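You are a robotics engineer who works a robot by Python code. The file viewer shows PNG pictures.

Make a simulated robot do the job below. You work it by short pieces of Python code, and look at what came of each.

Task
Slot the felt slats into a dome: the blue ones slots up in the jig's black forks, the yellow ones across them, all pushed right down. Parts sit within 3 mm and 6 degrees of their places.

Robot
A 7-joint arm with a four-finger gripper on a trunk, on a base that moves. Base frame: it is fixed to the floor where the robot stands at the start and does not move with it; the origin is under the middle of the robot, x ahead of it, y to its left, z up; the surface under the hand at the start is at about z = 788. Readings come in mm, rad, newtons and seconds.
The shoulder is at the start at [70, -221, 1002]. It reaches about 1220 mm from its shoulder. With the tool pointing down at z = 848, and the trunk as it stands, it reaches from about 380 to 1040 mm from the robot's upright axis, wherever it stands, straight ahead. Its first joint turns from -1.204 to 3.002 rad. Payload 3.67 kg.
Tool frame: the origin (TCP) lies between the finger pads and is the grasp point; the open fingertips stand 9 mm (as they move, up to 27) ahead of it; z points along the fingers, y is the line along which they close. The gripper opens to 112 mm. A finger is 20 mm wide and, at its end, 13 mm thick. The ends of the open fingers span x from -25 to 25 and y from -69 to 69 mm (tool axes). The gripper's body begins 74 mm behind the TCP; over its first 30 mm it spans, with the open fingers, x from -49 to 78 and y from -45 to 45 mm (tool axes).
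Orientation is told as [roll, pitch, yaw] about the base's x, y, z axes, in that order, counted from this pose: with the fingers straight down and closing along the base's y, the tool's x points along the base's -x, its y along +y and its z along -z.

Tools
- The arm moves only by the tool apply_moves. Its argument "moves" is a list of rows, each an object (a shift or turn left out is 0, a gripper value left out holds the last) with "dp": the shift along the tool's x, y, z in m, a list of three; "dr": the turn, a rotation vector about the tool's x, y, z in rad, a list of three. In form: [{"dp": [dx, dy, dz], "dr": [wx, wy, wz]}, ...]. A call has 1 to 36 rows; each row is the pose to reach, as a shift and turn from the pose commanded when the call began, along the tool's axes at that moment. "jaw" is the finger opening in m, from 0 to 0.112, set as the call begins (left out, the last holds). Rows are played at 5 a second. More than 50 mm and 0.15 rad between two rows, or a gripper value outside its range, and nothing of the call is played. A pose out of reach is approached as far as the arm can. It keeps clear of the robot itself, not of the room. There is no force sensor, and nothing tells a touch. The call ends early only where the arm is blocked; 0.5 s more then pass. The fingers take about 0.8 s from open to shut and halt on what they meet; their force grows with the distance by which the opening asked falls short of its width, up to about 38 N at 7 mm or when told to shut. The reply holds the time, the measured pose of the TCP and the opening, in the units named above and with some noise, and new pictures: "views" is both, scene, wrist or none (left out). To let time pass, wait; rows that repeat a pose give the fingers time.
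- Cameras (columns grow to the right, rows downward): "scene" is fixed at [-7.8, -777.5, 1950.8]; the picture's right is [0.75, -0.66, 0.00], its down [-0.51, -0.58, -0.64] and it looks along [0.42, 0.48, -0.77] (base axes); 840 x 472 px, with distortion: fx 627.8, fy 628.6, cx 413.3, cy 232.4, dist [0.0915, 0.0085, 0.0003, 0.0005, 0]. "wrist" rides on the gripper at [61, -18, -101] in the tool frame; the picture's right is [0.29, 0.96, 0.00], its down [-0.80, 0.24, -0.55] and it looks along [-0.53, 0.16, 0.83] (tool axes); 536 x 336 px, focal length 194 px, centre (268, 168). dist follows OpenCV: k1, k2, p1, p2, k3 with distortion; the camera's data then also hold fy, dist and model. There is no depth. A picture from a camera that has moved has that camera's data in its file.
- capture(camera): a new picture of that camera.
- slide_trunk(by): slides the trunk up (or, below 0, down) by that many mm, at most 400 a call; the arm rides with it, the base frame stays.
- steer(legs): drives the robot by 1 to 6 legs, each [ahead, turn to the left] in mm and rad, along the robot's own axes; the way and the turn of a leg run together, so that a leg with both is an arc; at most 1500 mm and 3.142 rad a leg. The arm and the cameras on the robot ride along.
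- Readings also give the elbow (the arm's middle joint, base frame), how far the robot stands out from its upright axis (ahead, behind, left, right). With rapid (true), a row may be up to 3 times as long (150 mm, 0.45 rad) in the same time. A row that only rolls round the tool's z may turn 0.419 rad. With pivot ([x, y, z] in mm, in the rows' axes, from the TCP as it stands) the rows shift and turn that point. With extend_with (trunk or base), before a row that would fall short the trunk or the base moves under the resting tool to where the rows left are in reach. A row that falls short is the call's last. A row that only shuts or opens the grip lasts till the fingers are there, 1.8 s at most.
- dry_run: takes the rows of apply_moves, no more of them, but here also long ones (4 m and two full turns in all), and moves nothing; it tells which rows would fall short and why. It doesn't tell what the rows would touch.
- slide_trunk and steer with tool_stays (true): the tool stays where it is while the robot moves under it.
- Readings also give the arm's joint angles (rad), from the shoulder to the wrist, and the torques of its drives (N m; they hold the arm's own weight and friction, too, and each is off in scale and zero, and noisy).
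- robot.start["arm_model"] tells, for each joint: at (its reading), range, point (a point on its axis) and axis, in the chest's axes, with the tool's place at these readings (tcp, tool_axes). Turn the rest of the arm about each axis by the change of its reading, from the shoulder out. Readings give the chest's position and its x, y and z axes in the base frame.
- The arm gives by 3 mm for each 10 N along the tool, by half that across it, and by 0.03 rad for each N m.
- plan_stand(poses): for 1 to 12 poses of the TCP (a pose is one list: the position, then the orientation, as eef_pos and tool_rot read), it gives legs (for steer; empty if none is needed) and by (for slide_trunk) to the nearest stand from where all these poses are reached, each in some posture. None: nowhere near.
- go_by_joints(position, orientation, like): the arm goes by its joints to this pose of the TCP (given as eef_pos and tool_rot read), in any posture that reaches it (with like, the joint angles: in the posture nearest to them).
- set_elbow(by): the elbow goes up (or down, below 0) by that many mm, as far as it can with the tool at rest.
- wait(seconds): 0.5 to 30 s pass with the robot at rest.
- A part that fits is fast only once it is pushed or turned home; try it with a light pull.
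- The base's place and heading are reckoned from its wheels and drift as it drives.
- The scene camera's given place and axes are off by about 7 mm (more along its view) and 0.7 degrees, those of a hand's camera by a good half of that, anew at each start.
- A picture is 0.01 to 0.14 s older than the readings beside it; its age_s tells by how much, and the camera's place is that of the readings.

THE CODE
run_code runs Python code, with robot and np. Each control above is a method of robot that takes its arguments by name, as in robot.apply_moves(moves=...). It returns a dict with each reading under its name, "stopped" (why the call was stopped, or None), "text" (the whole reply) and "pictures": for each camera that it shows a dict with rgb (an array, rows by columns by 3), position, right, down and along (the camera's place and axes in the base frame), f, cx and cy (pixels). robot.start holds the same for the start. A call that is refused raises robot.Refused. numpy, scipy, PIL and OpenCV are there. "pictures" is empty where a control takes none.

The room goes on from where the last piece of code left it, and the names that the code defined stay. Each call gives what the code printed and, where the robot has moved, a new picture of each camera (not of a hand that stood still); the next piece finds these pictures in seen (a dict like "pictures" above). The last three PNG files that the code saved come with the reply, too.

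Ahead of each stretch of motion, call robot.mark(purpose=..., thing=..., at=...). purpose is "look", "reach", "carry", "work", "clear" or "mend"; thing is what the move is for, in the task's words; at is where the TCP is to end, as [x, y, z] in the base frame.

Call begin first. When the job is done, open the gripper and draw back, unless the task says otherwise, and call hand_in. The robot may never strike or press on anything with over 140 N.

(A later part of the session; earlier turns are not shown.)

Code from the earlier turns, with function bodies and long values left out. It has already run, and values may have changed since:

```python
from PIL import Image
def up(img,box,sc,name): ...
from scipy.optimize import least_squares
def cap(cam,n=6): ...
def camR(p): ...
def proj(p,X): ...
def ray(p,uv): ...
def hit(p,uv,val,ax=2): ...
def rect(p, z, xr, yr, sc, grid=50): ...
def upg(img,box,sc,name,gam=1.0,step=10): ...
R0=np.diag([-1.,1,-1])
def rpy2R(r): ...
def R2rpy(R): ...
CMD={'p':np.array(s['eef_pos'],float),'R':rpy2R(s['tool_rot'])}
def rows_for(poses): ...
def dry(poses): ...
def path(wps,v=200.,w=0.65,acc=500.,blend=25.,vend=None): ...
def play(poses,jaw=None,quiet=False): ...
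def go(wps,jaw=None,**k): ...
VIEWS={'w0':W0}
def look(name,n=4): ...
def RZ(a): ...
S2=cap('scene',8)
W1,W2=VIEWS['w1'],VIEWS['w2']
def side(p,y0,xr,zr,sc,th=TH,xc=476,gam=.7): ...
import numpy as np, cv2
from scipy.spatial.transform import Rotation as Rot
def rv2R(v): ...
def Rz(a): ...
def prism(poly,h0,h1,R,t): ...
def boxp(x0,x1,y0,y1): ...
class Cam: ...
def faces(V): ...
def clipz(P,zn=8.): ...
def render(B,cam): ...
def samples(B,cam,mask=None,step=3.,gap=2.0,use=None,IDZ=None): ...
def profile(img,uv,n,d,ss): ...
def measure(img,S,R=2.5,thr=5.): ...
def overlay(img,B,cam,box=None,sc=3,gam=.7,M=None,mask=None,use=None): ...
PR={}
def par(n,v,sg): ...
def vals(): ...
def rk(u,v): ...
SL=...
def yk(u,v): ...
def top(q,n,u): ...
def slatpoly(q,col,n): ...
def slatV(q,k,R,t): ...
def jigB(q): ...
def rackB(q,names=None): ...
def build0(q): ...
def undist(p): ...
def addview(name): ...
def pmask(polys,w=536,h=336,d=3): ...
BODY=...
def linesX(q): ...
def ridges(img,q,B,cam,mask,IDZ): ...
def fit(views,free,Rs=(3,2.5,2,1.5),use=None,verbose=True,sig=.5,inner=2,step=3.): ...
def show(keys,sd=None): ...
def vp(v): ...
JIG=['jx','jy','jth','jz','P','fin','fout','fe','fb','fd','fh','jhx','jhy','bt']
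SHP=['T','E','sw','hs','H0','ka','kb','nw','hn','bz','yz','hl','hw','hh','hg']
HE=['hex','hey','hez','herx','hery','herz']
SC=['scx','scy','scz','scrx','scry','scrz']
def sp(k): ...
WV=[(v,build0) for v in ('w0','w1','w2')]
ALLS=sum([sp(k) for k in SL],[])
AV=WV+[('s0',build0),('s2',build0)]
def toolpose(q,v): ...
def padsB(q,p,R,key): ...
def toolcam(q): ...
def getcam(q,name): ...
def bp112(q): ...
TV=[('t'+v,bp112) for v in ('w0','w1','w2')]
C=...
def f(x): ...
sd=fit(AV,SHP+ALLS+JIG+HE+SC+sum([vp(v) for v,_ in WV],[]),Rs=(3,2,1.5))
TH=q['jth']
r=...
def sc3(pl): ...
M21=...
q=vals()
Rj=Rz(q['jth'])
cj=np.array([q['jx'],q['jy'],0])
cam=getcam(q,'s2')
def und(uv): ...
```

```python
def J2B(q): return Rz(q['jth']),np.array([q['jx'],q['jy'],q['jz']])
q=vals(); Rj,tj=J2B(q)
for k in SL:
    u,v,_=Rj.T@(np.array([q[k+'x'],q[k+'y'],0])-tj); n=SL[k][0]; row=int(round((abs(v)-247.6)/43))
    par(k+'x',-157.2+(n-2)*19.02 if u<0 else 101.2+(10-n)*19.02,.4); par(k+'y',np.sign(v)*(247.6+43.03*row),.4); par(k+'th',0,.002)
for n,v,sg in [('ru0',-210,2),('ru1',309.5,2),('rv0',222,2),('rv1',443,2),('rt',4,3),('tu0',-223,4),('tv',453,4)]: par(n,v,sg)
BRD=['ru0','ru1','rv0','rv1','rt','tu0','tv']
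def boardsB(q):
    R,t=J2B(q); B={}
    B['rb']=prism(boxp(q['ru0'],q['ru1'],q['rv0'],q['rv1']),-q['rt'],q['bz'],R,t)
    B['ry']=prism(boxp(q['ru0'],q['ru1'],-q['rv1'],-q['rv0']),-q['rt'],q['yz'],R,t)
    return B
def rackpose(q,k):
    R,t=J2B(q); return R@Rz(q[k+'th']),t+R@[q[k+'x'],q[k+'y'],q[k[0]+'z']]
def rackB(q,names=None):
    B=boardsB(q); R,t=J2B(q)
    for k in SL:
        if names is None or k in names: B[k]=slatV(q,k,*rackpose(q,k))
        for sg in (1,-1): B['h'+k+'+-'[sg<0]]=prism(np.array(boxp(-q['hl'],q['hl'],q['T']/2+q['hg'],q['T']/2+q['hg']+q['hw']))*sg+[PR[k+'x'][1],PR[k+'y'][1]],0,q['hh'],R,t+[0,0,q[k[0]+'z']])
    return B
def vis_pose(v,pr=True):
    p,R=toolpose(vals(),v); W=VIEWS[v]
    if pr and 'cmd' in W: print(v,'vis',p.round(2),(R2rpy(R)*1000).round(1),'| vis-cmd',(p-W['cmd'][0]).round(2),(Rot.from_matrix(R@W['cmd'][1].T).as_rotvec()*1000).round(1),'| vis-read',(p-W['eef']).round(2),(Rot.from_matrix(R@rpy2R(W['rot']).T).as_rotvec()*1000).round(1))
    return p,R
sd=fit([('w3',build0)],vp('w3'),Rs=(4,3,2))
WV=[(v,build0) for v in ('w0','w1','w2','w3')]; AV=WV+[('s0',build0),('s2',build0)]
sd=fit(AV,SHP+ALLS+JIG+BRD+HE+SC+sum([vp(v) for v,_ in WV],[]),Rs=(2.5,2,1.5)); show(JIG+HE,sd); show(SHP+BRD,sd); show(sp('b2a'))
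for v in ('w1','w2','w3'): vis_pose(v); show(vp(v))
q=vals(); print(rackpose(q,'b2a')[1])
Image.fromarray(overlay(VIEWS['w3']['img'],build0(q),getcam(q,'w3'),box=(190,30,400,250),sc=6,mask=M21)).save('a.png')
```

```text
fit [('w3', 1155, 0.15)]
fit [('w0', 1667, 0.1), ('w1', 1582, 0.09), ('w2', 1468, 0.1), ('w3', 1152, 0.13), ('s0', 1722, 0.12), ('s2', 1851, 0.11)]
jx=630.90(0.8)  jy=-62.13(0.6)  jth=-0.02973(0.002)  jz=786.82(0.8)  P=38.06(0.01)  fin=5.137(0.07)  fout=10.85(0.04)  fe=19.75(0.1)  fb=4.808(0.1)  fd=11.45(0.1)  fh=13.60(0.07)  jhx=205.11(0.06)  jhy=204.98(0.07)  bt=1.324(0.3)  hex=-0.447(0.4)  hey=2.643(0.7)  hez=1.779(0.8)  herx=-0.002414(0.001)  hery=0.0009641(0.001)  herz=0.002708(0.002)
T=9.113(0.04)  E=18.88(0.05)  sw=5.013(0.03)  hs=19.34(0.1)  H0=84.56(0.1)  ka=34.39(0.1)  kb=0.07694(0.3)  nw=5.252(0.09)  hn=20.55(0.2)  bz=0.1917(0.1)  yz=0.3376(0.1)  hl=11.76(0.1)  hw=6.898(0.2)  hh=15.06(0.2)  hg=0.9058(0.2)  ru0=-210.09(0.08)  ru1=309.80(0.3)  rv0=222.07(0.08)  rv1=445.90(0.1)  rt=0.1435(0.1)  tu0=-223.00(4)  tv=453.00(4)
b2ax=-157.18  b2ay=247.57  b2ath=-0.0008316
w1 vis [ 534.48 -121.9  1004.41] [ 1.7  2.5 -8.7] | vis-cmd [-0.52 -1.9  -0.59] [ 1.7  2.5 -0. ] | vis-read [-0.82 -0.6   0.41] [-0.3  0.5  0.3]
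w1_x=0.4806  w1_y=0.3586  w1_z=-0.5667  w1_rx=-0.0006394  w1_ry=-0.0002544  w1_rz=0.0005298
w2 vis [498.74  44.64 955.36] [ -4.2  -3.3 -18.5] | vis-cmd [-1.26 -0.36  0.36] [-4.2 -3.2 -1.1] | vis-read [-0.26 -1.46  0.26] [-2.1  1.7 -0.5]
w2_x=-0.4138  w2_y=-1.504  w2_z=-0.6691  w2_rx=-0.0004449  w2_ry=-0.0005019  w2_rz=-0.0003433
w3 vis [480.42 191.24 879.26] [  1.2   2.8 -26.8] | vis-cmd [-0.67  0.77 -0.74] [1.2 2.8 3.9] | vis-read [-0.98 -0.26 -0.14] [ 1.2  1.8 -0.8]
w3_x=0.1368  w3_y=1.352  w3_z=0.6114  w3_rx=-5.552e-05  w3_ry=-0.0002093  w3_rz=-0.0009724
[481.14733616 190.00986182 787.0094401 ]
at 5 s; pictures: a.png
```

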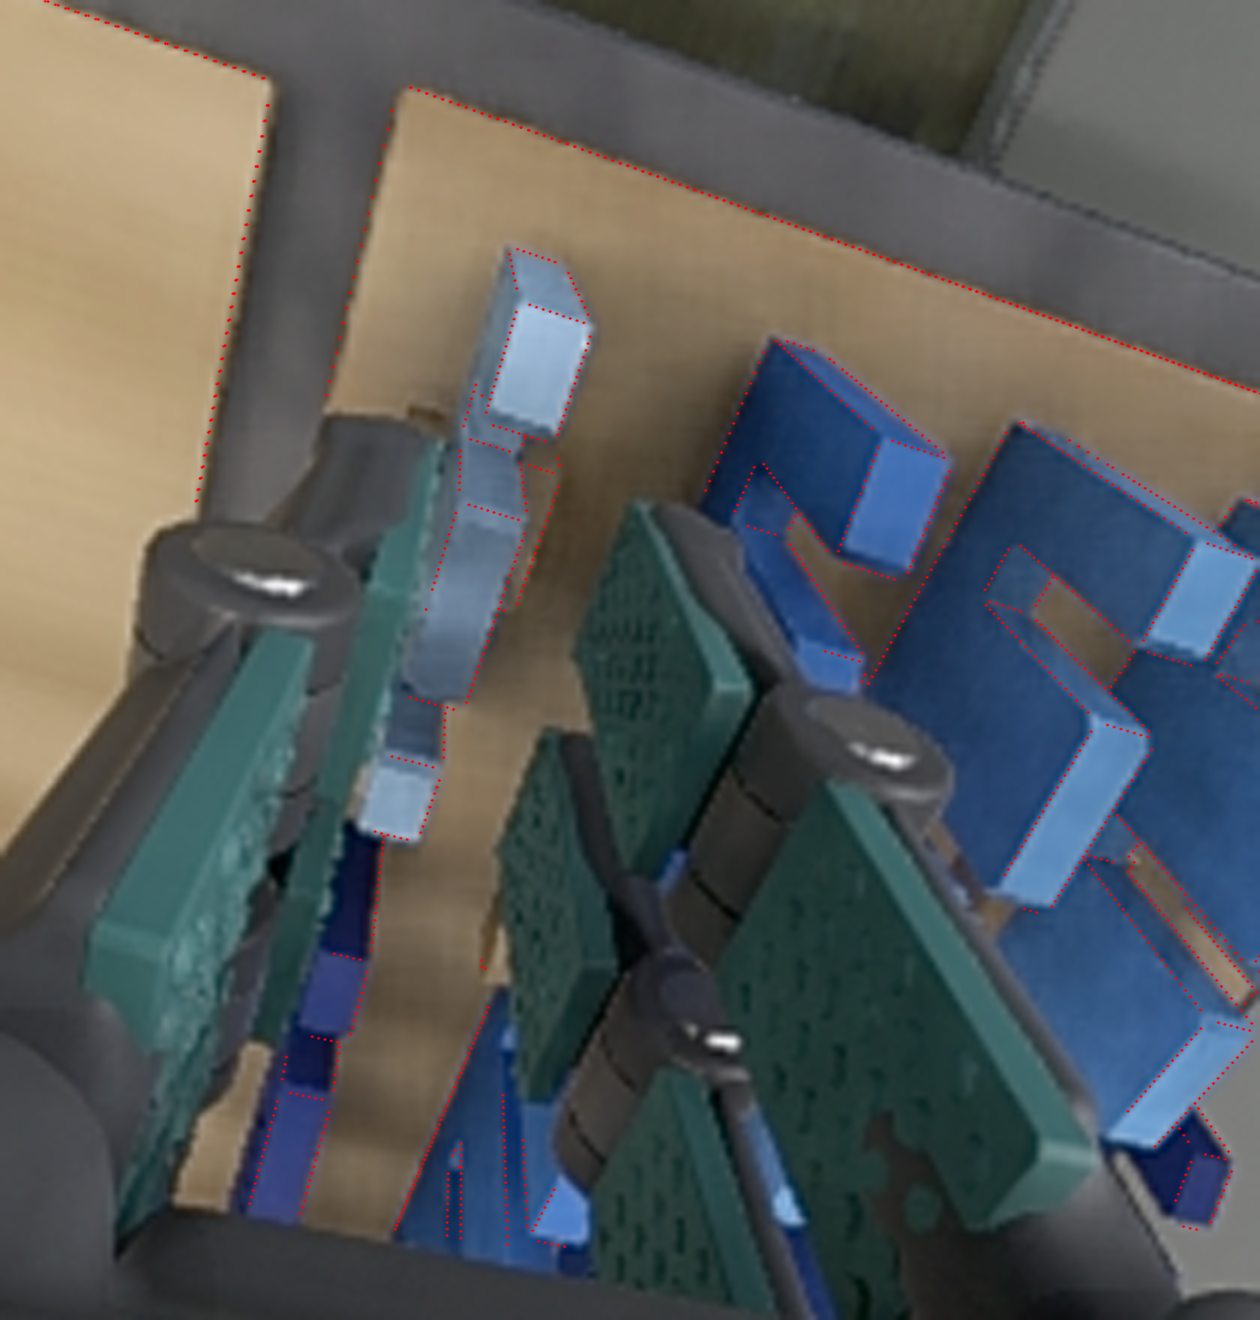

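```python
PR['rt'][0]=PR['bt'][0]=0.1; JIG.remove('bt'); BRD=['ru0','ru1','rv0','rv1']
def corrected(v,p,R):
    """command that should give true pose (p,R), using the error seen in view v"""
    pv,Rv=toolpose(vals(),v); pc,Rc=VIEWS[v]['cmd']
    return np.asarray(p)-(pv-pc), (Rv@Rc.T).T@R
q=vals(); Rs_,ts_=rackpose(q,'b2a'); TH=q['jth']
tg=corrected('w3',ts_+[0,0,51],RZ(TH))
robot.mark(purpose='reach',thing='shortest blue slat',at=[float(v) for v in tg[0]])
r=go([tg],v=100)
look('w4'); addview('w4'); VIEWS['w4']['mask']=M21
sd=fit([('w4',build0)],vp('w4'),Rs=(4,3,2,1.5)); vis_pose('w4')
r=play([tg],jaw=0); print(r['text'])
look('w5'); addview('w5')
q=vals(); upg(VIEWS['w5']['rgb'],(160,0,420,270),5,'a.png',.7)
Image.fromarray(overlay(VIEWS['w4']['img'],build0(q),getcam(q,'w4'),box=(160,0,420,270),sc=5,mask=M21)).save('b.png')
```

```text
t 6.6 n4 pos [481.4, 190.7, 839.2] rot [-0.003, -0.004, -0.037] err [-0.4  1.5  0.4] [-2. -1. -3.] grip 21.1 stop None
fit [('w4', 1243, 0.17)]
w4 vis [481.62 189.16 838.7 ] [ -2.3  -3.1 -36.2] | vis-cmd [-0.19 -0.09 -0.05] [-1.2 -0.3 -2.5] | vis-read [ 0.22 -1.54 -0.5 ] [0.7 0.8 0.8]
t 7.1 n1 pos [481.5, 190.8, 839.0] rot [-0.003, -0.004, -0.037] err [-0.3  1.6  0.2] [-2. -1. -3.] grip 9.1 stop None
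t: 7.1
eef_pos: [481.5, 190.8, 839.0]
tool_rot: [-0.003, -0.004, -0.037]
grip_width: 9.1
joint angles: [2.635, -0.218, 0.81, 2.044, -0.393, -0.632, 1.169]
joint torques: [25.4, 18.5, 4.62, -11.56, -0.22, -0.04, -0.09]
elbow: [333.5, -85.1, 1428.8]
joints allow a turn about the tool's z of: [0.175, -4.887]
trunk travel left (down, up): [-450.0, 390.0]
robot x, y, heading: [-2.1, 4.4, -0.001]
stands out: [544.0, 280.0, 300.0, 302.0]
chest position: [-0.3, -1.2, 1001.4]
chest axes: [[1.0, 0.0, -0.0002], [0.0, 1.0, 0.0001], [0.0002, -0.0001, 1.0]]
at 7 s; pictures: scene, wrist, a.png, b.png
```

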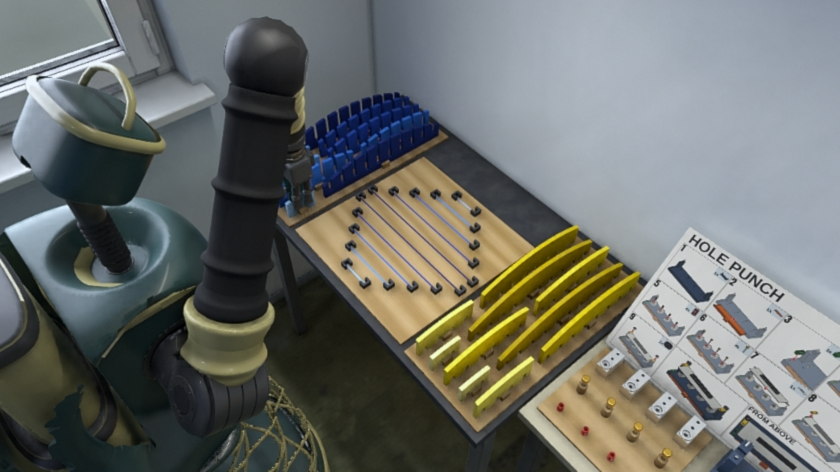

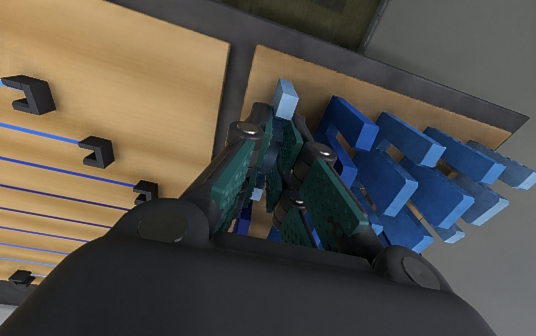

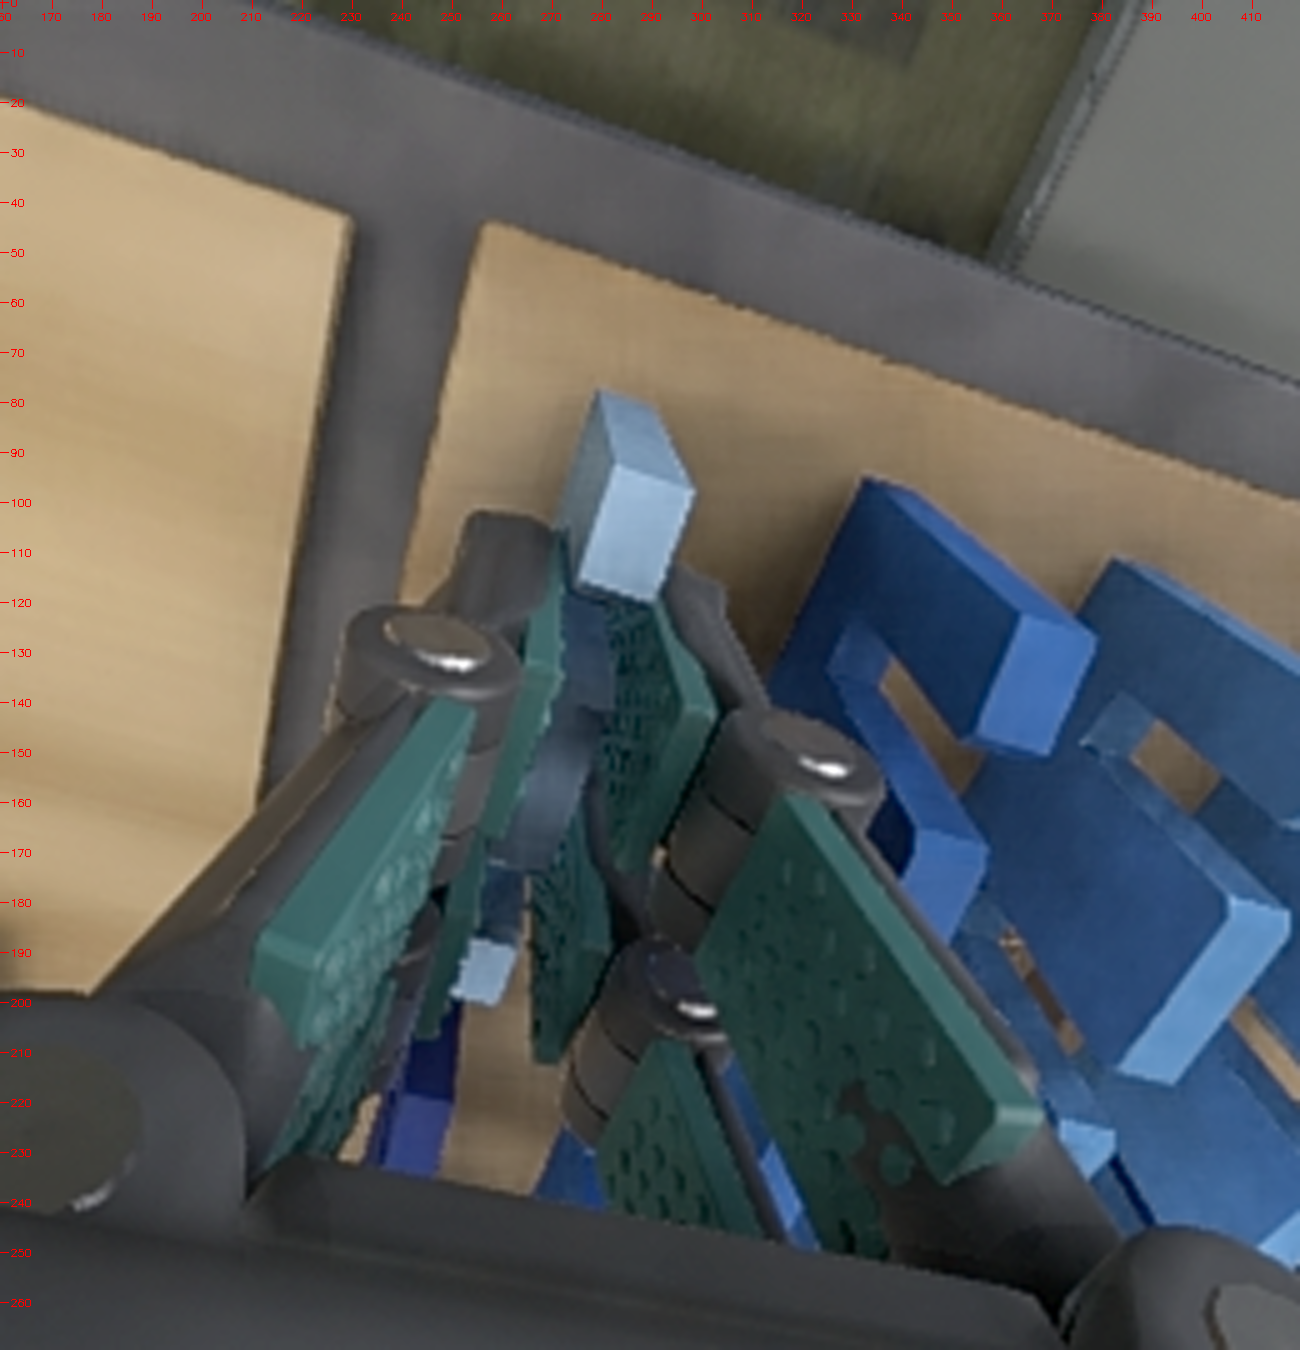

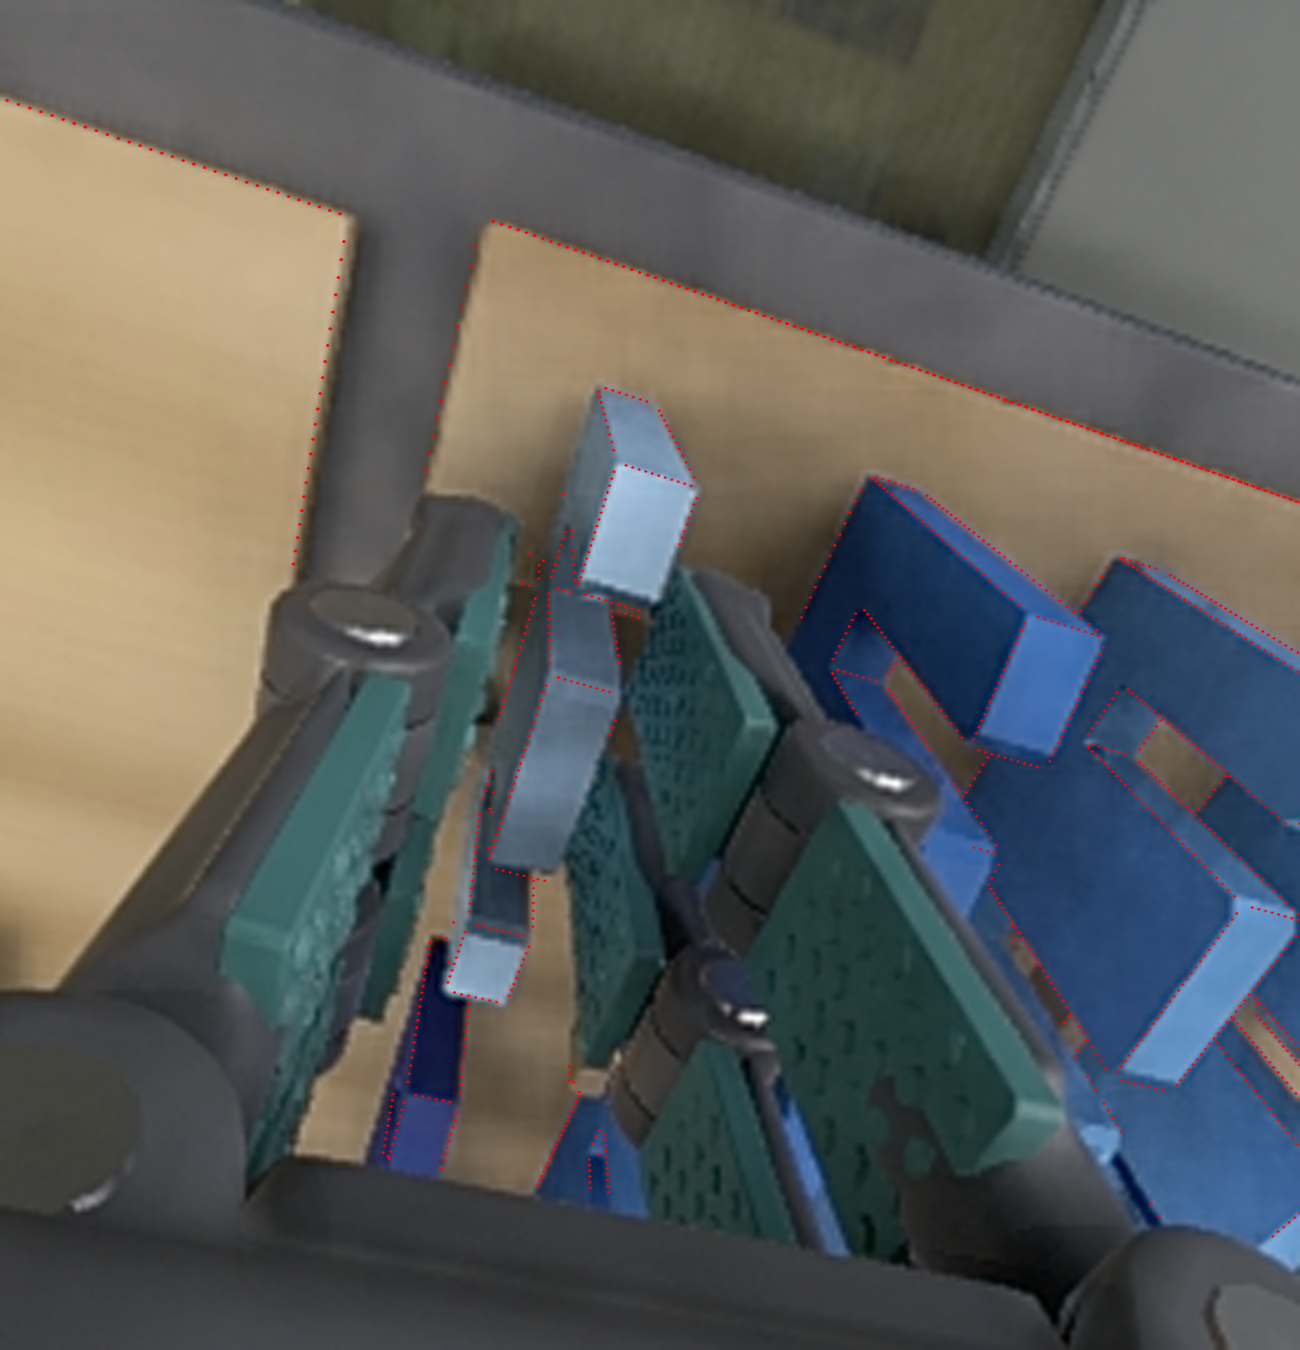

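```python
def sc5(pl): return [(160+x/5-.5,y/5-.5) for x,y in pl]
M9=pmask([BODY,sc5([(85,995),(335,735),(342,625),(380,604),(430,604),(452,580),(465,512),(530,512),(568,530),(562,690),(505,830),(485,850),(472,920),(440,1040),(405,1045),(385,1095),(360,1095),(330,1160),(250,1190)]),
 sc5([(680,565),(722,585),(772,705),(850,725),(885,775),(880,815),(1125,1240),(1060,1310),(600,1205),(597,1160),(562,1120),(563,1065),(535,1062),(530,875),(560,868),(600,770),(614,700),(612,600),(665,600)])],d=1)
D6=('x','y','z','rx','ry','rz')
def p6(pre): return [pre+k for k in D6]
def pose6(q,pre): return rv2R([q[pre+'rx'],q[pre+'ry'],q[pre+'rz']]),np.array([q[pre+'x'],q[pre+'y'],q[pre+'z']])
def heldpose(q,v,k):
    p,R=toolpose(q,v); Rg=R@R0; Rh,th=pose6(q,'H'+k); return Rg@Rh,p+Rg@th
def nominal(q,col,i):
    R,t=J2B(q)
    return (R@Rz(np.pi/2),t+R@[(i-4.5)*q['P'],0,0]) if col=='b' else (R,t+R@[0,(i-4.5)*q['P'],0])
def placedpose(q,k,i):
    R,t=nominal(q,k[0],i); Rd,td=pose6(q,'Q'+k); return R@Rd,t+R@td
ST={'rack':list(SL),'placed':{},'held':None}
def mk(v,st=None):
    st=st or ST; rack=list(st['rack']); placed=dict(st['placed']); held=st['held']
    def bf(q):
        B=jigB(q); B.update(rackB(q,rack))
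        for k,i in placed.items(): B[k]=slatV(q,k,*placedpose(q,k,i))
        if held: B[held]=slatV(q,held,*heldpose(q,v,held))
        return B
    VIEWS[v]['bf']=bf; return bf
for v in ('w0','w1','w2','w3','w4'): VIEWS[v]['bf']=build0
def sethold(k,v):
    q=vals(); p,R=toolpose(q,v); Rg=R@R0; Rs_,ts_=rackpose(q,k); th=Rg.T@(ts_-p); rv=Rot.from_matrix(Rg.T@Rs_).as_rotvec()
    print('hold before closing',th.round(2),(rv*1000).round(1))
    for n,val,sg in zip(p6('H'+k),[th[0],0,th[2],0,rv[1],0],[.5,1,.5,.01,.003,.01]): par(n,val,sg)
    ST['rack'].remove(k); ST['held']=k
def seed(v,v0):
    """start view v from the error seen in v0"""
    for a,b in zip(vp(v),vp(v0)): PR[a][0]=PR[b][0]
sethold('b2a','w4'); VIEWS['w5']['mask']=M9; seed('w5','w4')
sd=fit([('w5',mk('w5'))],vp('w5')+p6('Hb2a'),Rs=(3,2,1.5),step=2); vis_pose('w5'); show(p6('Hb2a'),sd)
q=vals(); Image.fromarray(overlay(VIEWS['w5']['img'],VIEWS['w5']['bf'](q),getcam(q,'w5'),box=(200,50,360,250),sc=6,mask=M9,M=VIEWS['w5']['M'])).save('a.png')
def tool_for(q,k,Rs_,ts_):
    Rh,th=pose6(q,'H'+k); Rg=Rs_@Rh.T; return ts_-Rg@th,Rg@R0
Rn,tn=nominal(q,'b',0); pT,RT=tool_for(q,'b2a',Rn,tn); print(pT,R2rpy(RT))
wps=[(CMD['p']+[0,0,45],CMD['R']),(pT+[0,25,50],RT),(pT+[0,0,50],RT),(pT+[0,0,22],RT)]
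print(dry(path(wps)))
```

```text
hold before closing [ -0.67   0.96 -51.69] [2.3 3.1 5.6]
fit [('w5', 1784, 0.17)]
w5 vis [481.44 189.72 838.59] [ -2.8  -3.6 -35.9] | vis-cmd [-0.38  0.48 -0.16] [-1.6 -0.7 -2.3] | vis-read [-0.06 -1.08 -0.41] [0.3 0.4 1.1]
Hb2ax=-0.3177(0.1)  Hb2ay=0.2572(0.2)  Hb2az=-51.59(0.3)  Hb2arx=0.003625(0.005)  Hb2ary=0.001791(0.002)  Hb2arz=-0.008889(0.003)
[459.78134537 -56.8104926  838.41376248] [-0.00363281 -0.00177506  1.54996308]
every row is in reach
at 7 s; pictures: scene, wrist, a.png
```

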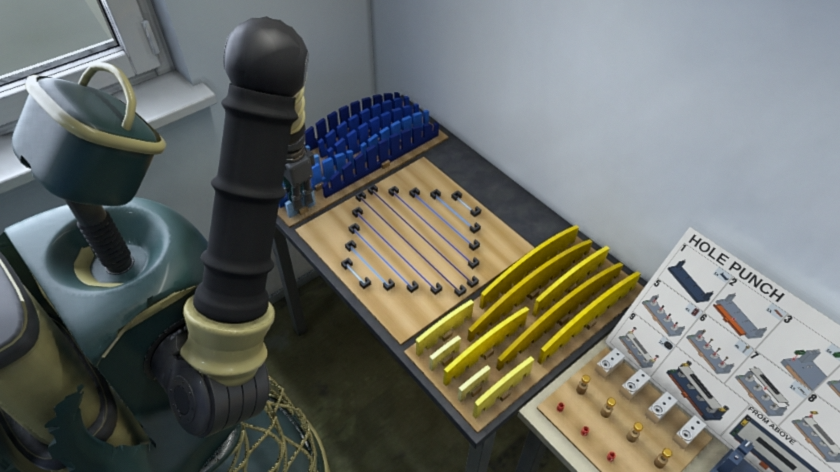

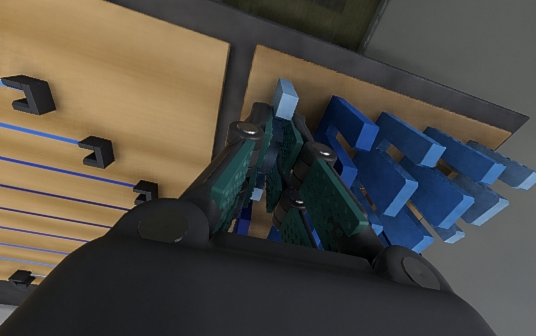

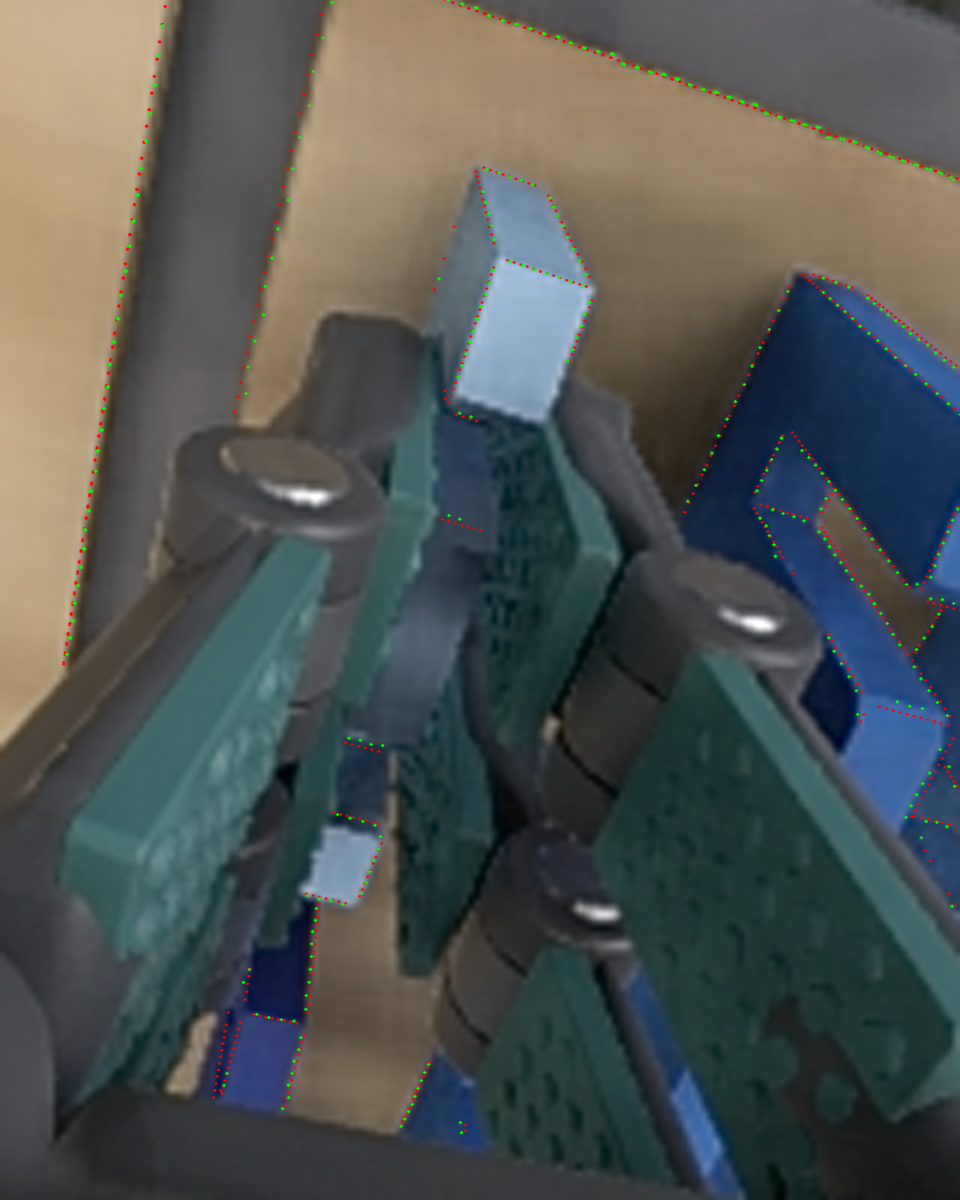

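```python
par('cw',1.0,1); par('ch',4,3); par('ncw',0.8,1); par('nch',4,3)
def slatpoly(q,col,n):
    P=q['P']; L=(n-1)/2*P+q['E']; cs=(np.arange(n)-(n-1)/2)*P
    if col=='b':
        w=q['sw']; W=w+q['cw']; h=q['ch']; u=[L]; z=[None]; dz=[0]
        for c in cs[::-1]:
            u+=[c+W,c+w,c+w,c-w,c-w,c-W]; z+=[None,None,q['hs'],q['hs'],None,None]; dz+=[0,h,0,0,h,0]
        u.append(-L); z.append(None); dz.append(0); tz=top(q,n,u)-dz
        return [(-L,0),(L,0)]+[(a,t if b is None else b) for a,b,t in zip(u,z,tz)]
    w=q['nw']; W=w+q['ncw']; h=q['nch']; pl=[(-L,0)]
    for c in cs: pl+=[(c-W,0),(c-w,h),(c-w,q['hn']),(c+w,q['hn']),(c+w,h),(c+W,0)]
    u=np.linspace(L,-L,2*n+1)
    return pl+[(L,0)]+list(zip(u,top(q,n,u)))
SHP+=['cw','ch','ncw','nch']
def VB(vs): return [(v,VIEWS[v].get('bf',build0)) for v in vs]
vs=['w0','w1','w2','w3','w4','w5']
sd=fit(VB(vs+['s0','s2']),SHP+ALLS+JIG+BRD+HE+SC+sum([vp(v) for v in vs],[])+p6('Hb2a'),Rs=(2.5,2,1.5)); show(JIG+HE,sd); show(SHP+BRD,sd); show(p6('Hb2a'),sd)
q=vals(); Image.fromarray(overlay(VIEWS['w4']['img'],VIEWS['w4']['bf'](q),getcam(q,'w4'),box=(240,70,420,230),sc=8,mask=M21)).save('a.png')
Rn,tn=nominal(q,'b',0); pT,RT=tool_for(q,'b2a',Rn,tn); print(pT,R2rpy(RT))
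wps=[(CMD['p']+[0,0,50],CMD['R']),(pT+[0,0,55],RT),(pT+[0,0,24],RT)]
robot.mark(purpose='carry',thing='shortest blue slat',at=[float(v) for v in pT])
r=go(wps); print(r['text'])
look('w6'); addview('w6'); VIEWS['w6']['mask']=M9
sd=fit([('w6',mk('w6'))],vp('w6'),Rs=(5,4,3,2),use=lambda n:n!='b2a'); vis_pose('w6')
q=vals(); Image.fromarray(overlay(VIEWS['w6']['img'],VIEWS['w6']['bf'](q),getcam(q,'w6'),mask=M9)).save('b.png')
```

```text
fit [('w0', 1648, 0.11), ('w1', 1556, 0.1), ('w2', 1532, 0.1), ('w3', 1150, 0.12), ('w4', 1222, 0.12), ('w5', 1239, 0.13), ('s0', 1689, 0.13), ('s2', 1833, 0.12)]
jx=630.64(0.5)  jy=-62.56(0.5)  jth=-0.02947(0.001)  jz=786.69(0.6)  P=38.06(0.01)  fin=5.21(0.06)  fout=10.79(0.03)  fe=19.74(0.07)  fb=4.799(0.08)  fd=11.42(0.09)  fh=13.64(0.05)  jhx=205.23(0.05)  jhy=205.11(0.05)  hex=-0.4864(0.4)  hey=2.469(0.4)  hez=1.508(0.5)  herx=-0.002695(0.0008)  hery=0.0003471(0.001)  herz=0.002547(0.001)
T=9.007(0.03)  E=18.92(0.03)  sw=5.05(0.02)  hs=19.49(0.1)  H0=84.64(0.1)  ka=34.41(0.1)  kb=0.1159(0.3)  nw=5.177(0.1)  hn=20.54(0.2)  bz=0.2351(0.09)  yz=0.3164(0.08)  hl=11.78(0.1)  hw=6.707(0.1)  hh=15.25(0.1)  hg=1.127(0.1)  cw=0.3151(0.06)  ch=3.171(2)  ncw=0.6433(0.3)  nch=4.521(3)  ru0=-210.14(0.06)  ru1=309.81(0.3)  rv0=222.16(0.06)  rv1=445.86(0.1)
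Hb2ax=-0.5803(0.4)  Hb2ay=0.3813(0.5)  Hb2az=-51.72(0.4)  Hb2arx=0.006278(0.005)  Hb2ary=0.002853(0.002)  Hb2arz=-0.00718(0.003)
[459.51539296 -57.0784928  838.40940701] [-0.0062885  -0.00283054  1.54851842]
t 10.8 n16 pos [459.1, -56.5, 861.6] rot [-0.007, -0.007, 1.55] err [-0.4  0.6 -0.8] [ 4. -1.  1.] grip 9.1 stop None
t: 10.8
eef_pos: [459.1, -56.5, 861.6]
tool_rot: [-0.007, -0.007, 1.55]
grip_width: 9.1
joint angles: [2.527, 0.457, 0.796, 2.407, -1.058, -0.867, -0.133]
joint torques: [27.1, -3.18, 12.57, -7.93, -0.02, 0.0, 0.04]
elbow: [367.6, -426.0, 1377.5]
joints allow a turn about the tool's z of: [3.84, -2.967]
trunk travel left (down, up): [-450.0, 390.0]
robot x, y, heading: [-2.1, 4.4, -0.001]
stands out: [510.0, 280.0, 300.0, 521.0]
chest position: [-0.1, -0.4, 1001.2]
chest axes: [[1.0, -0.0001, -0.0001], [0.0001, 1.0, 0.0005], [0.0001, -0.0005, 1.0]]
fit [('w6', 593, 0.13)]
w6 vis [459.91 -58.7  861.75] [  -4.8   -5.9 1550.1] | vis-cmd [ 0.4  -1.62 -0.66] [3.1 1.5 1.6] | vis-read [ 0.81 -2.2   0.15] [-1.   2.3  0.1]
at 11 s; pictures: scene, wrist, a.png, b.png
```

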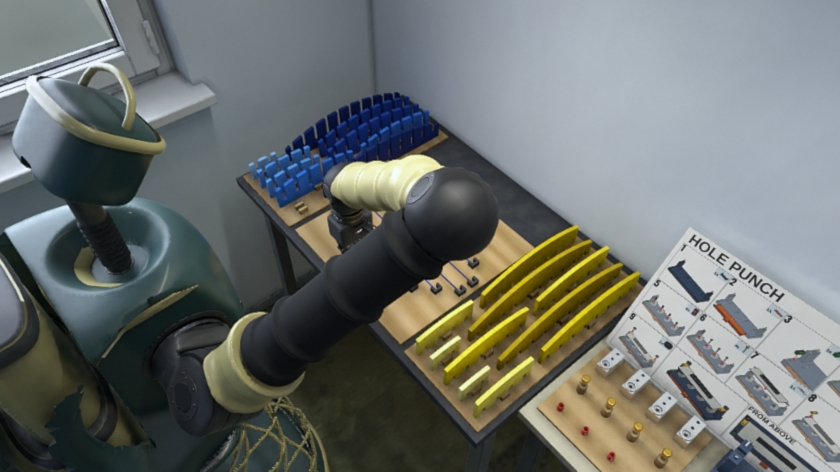

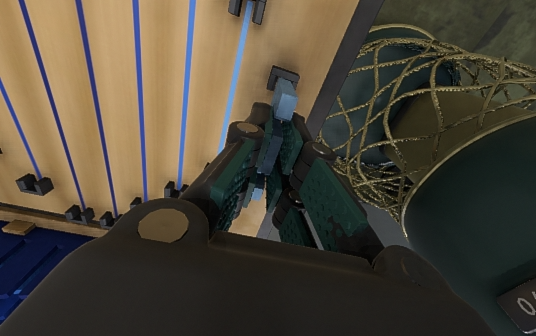

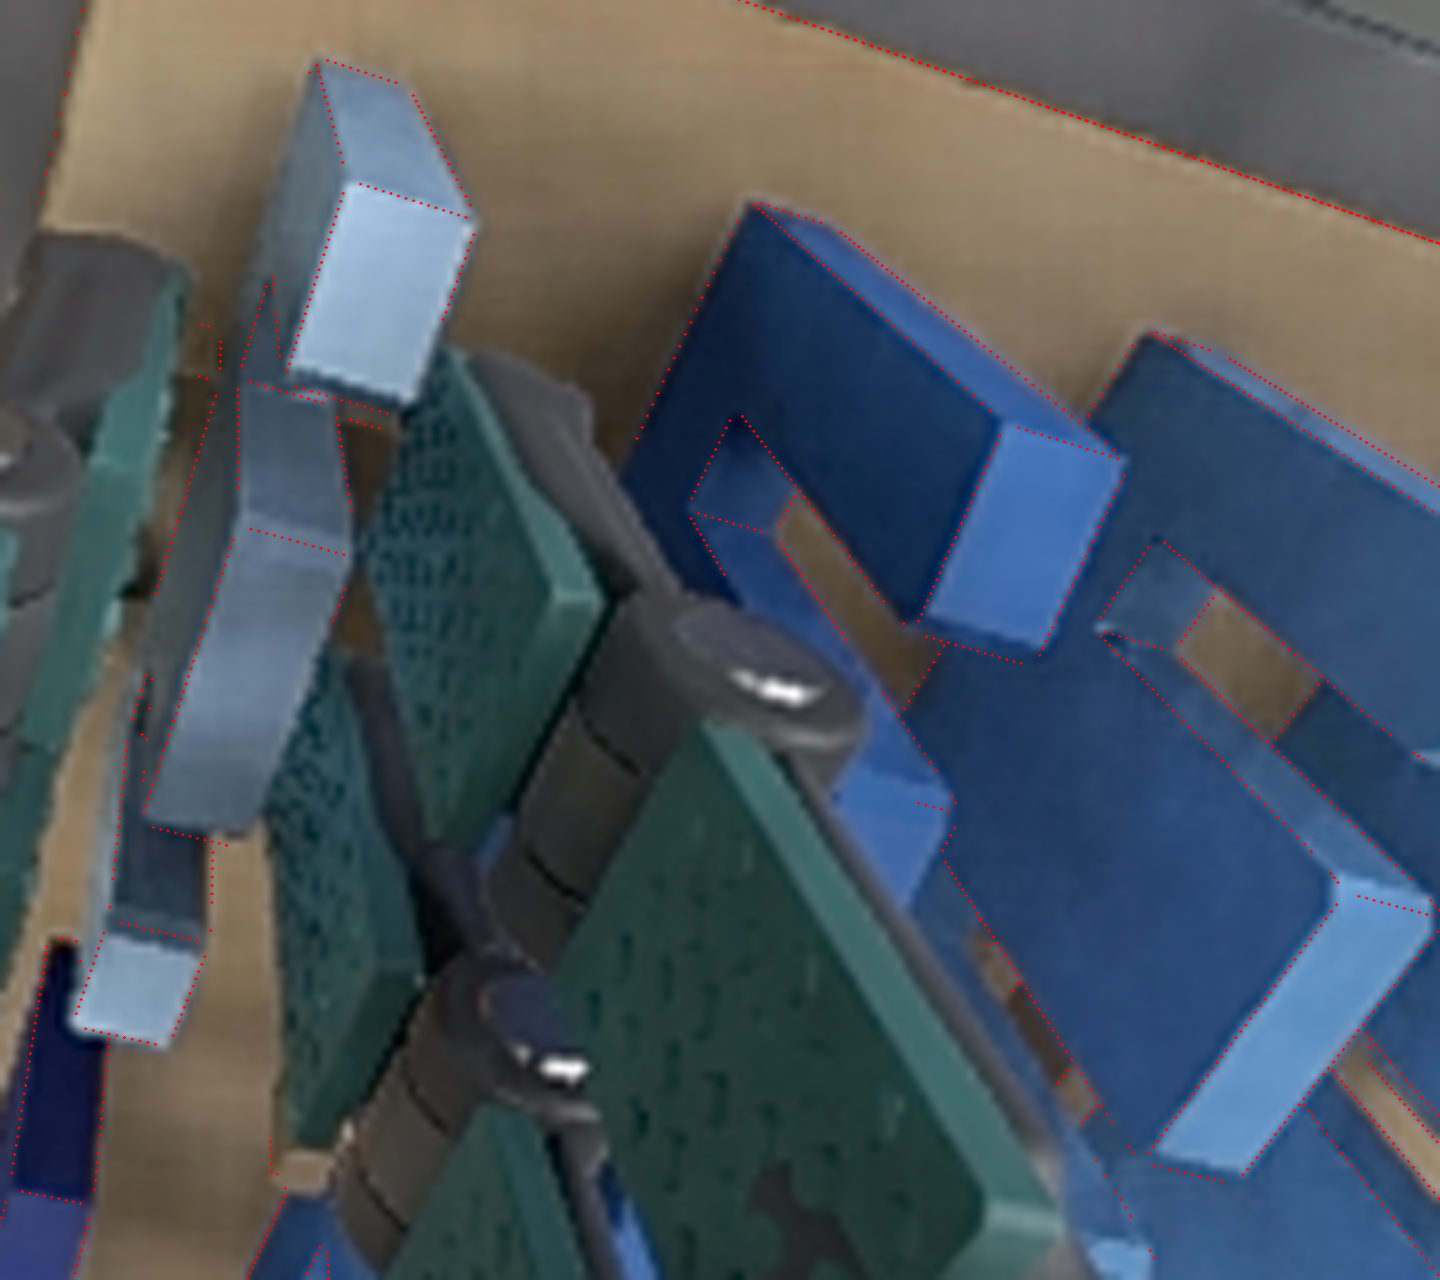

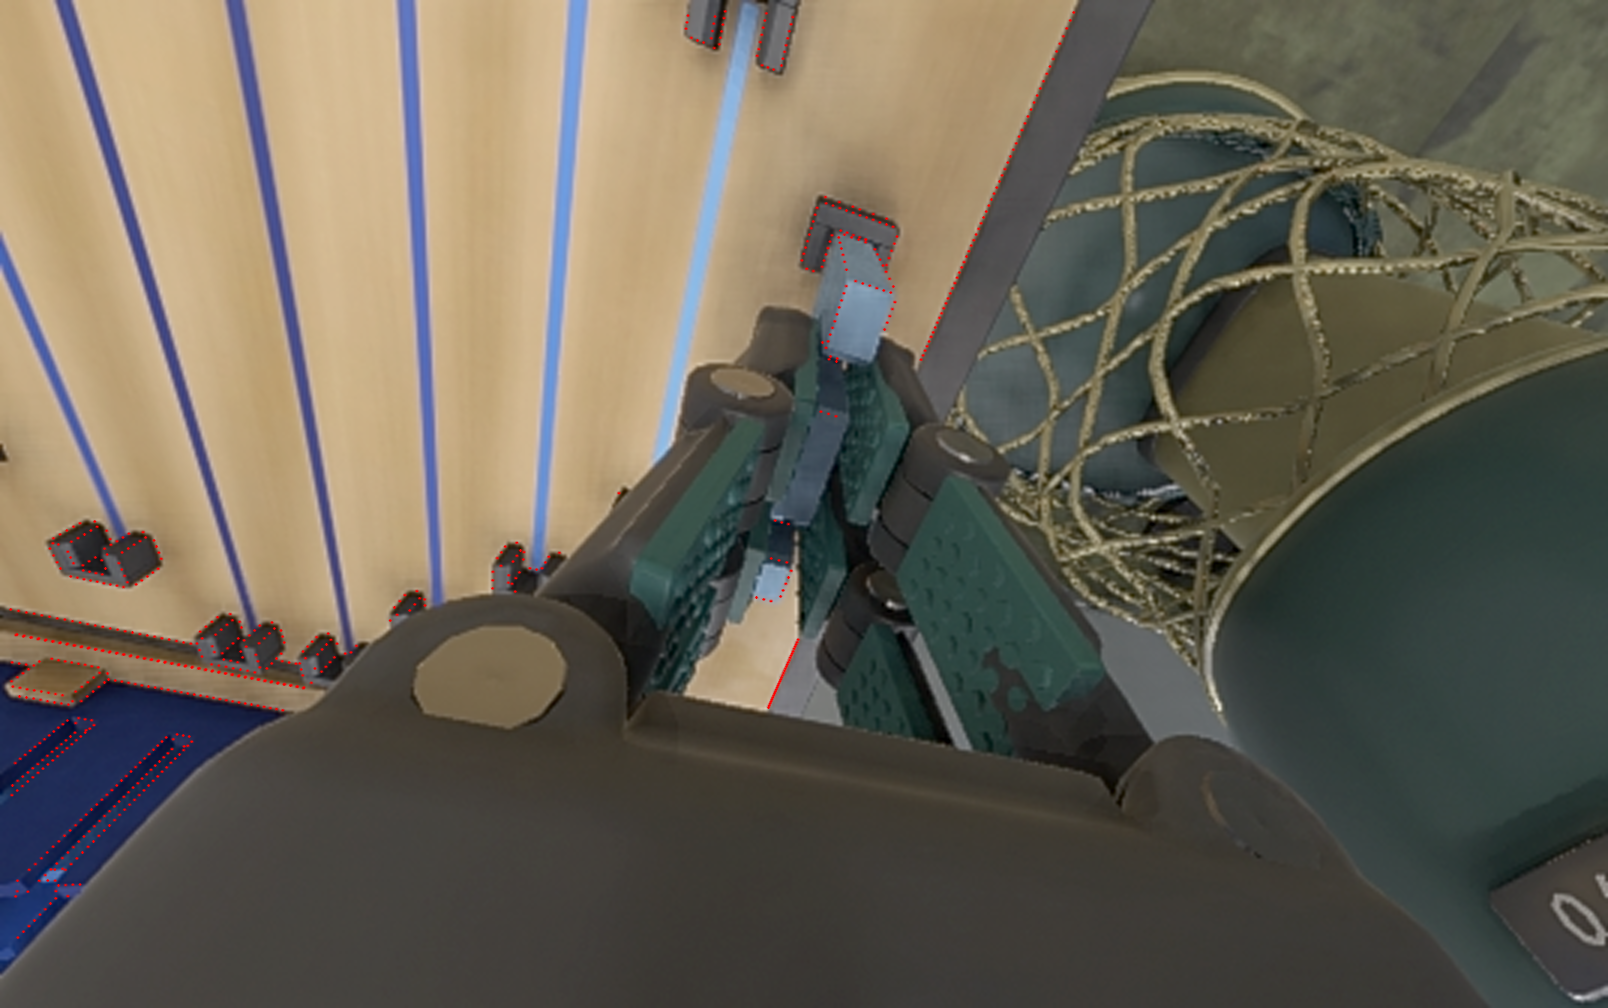

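```python
def face(v,Rs_,ts_,ur,zr,sc,side=-1,gam=.6,poly=None):
    q=vals(); cam=getcam(q,v); us=np.arange(ur[0],ur[1],1/sc); zs=np.arange(zr[1],zr[0],-1/sc); U,Z=np.meshgrid(us,zs)
    X=np.stack([U,np.full_like(U,side*q['T']/2),Z],-1)@Rs_.T+ts_; uv=cam.p(X).astype(np.float32)
    im=cv2.remap((255*(np.clip(VIEWS[v]['img'],0,255)/255.)**gam).astype(np.uint8),uv[...,0],uv[...,1],cv2.INTER_CUBIC)
    if poly is not None:
        for a,b in poly: cv2.circle(im,(int(round((a-ur[0])*sc)),int(round((zr[1]-b)*sc))),2,(255,0,0),-1)
    return im
q=vals()
a=face('w5',*rackpose(q,'b4a'),(-82,20),(0,75),7,poly=slatpoly(q,'b',4)); b=face('w3',*rackpose(q,'b4a'),(-82,20),(0,75),7,poly=slatpoly(q,'b',4))
c=face('w2',*rackpose(q,'b2a'),(-51,51),(0,75),7,poly=slatpoly(q,'b',2)); d=face('w1',*rackpose(q,'y4a'),(-20,82),(-5,70),7,side=1,poly=slatpoly(q,'y',4))
Image.fromarray(np.vstack([np.hstack([a,b]),np.hstack([c,d])])).save('a.png')
upg(VIEWS['w6']['rgb'],(215,0,325,130),10,'b.png',.6);
```

```text
at 11 s; pictures: a.png, b.png
```

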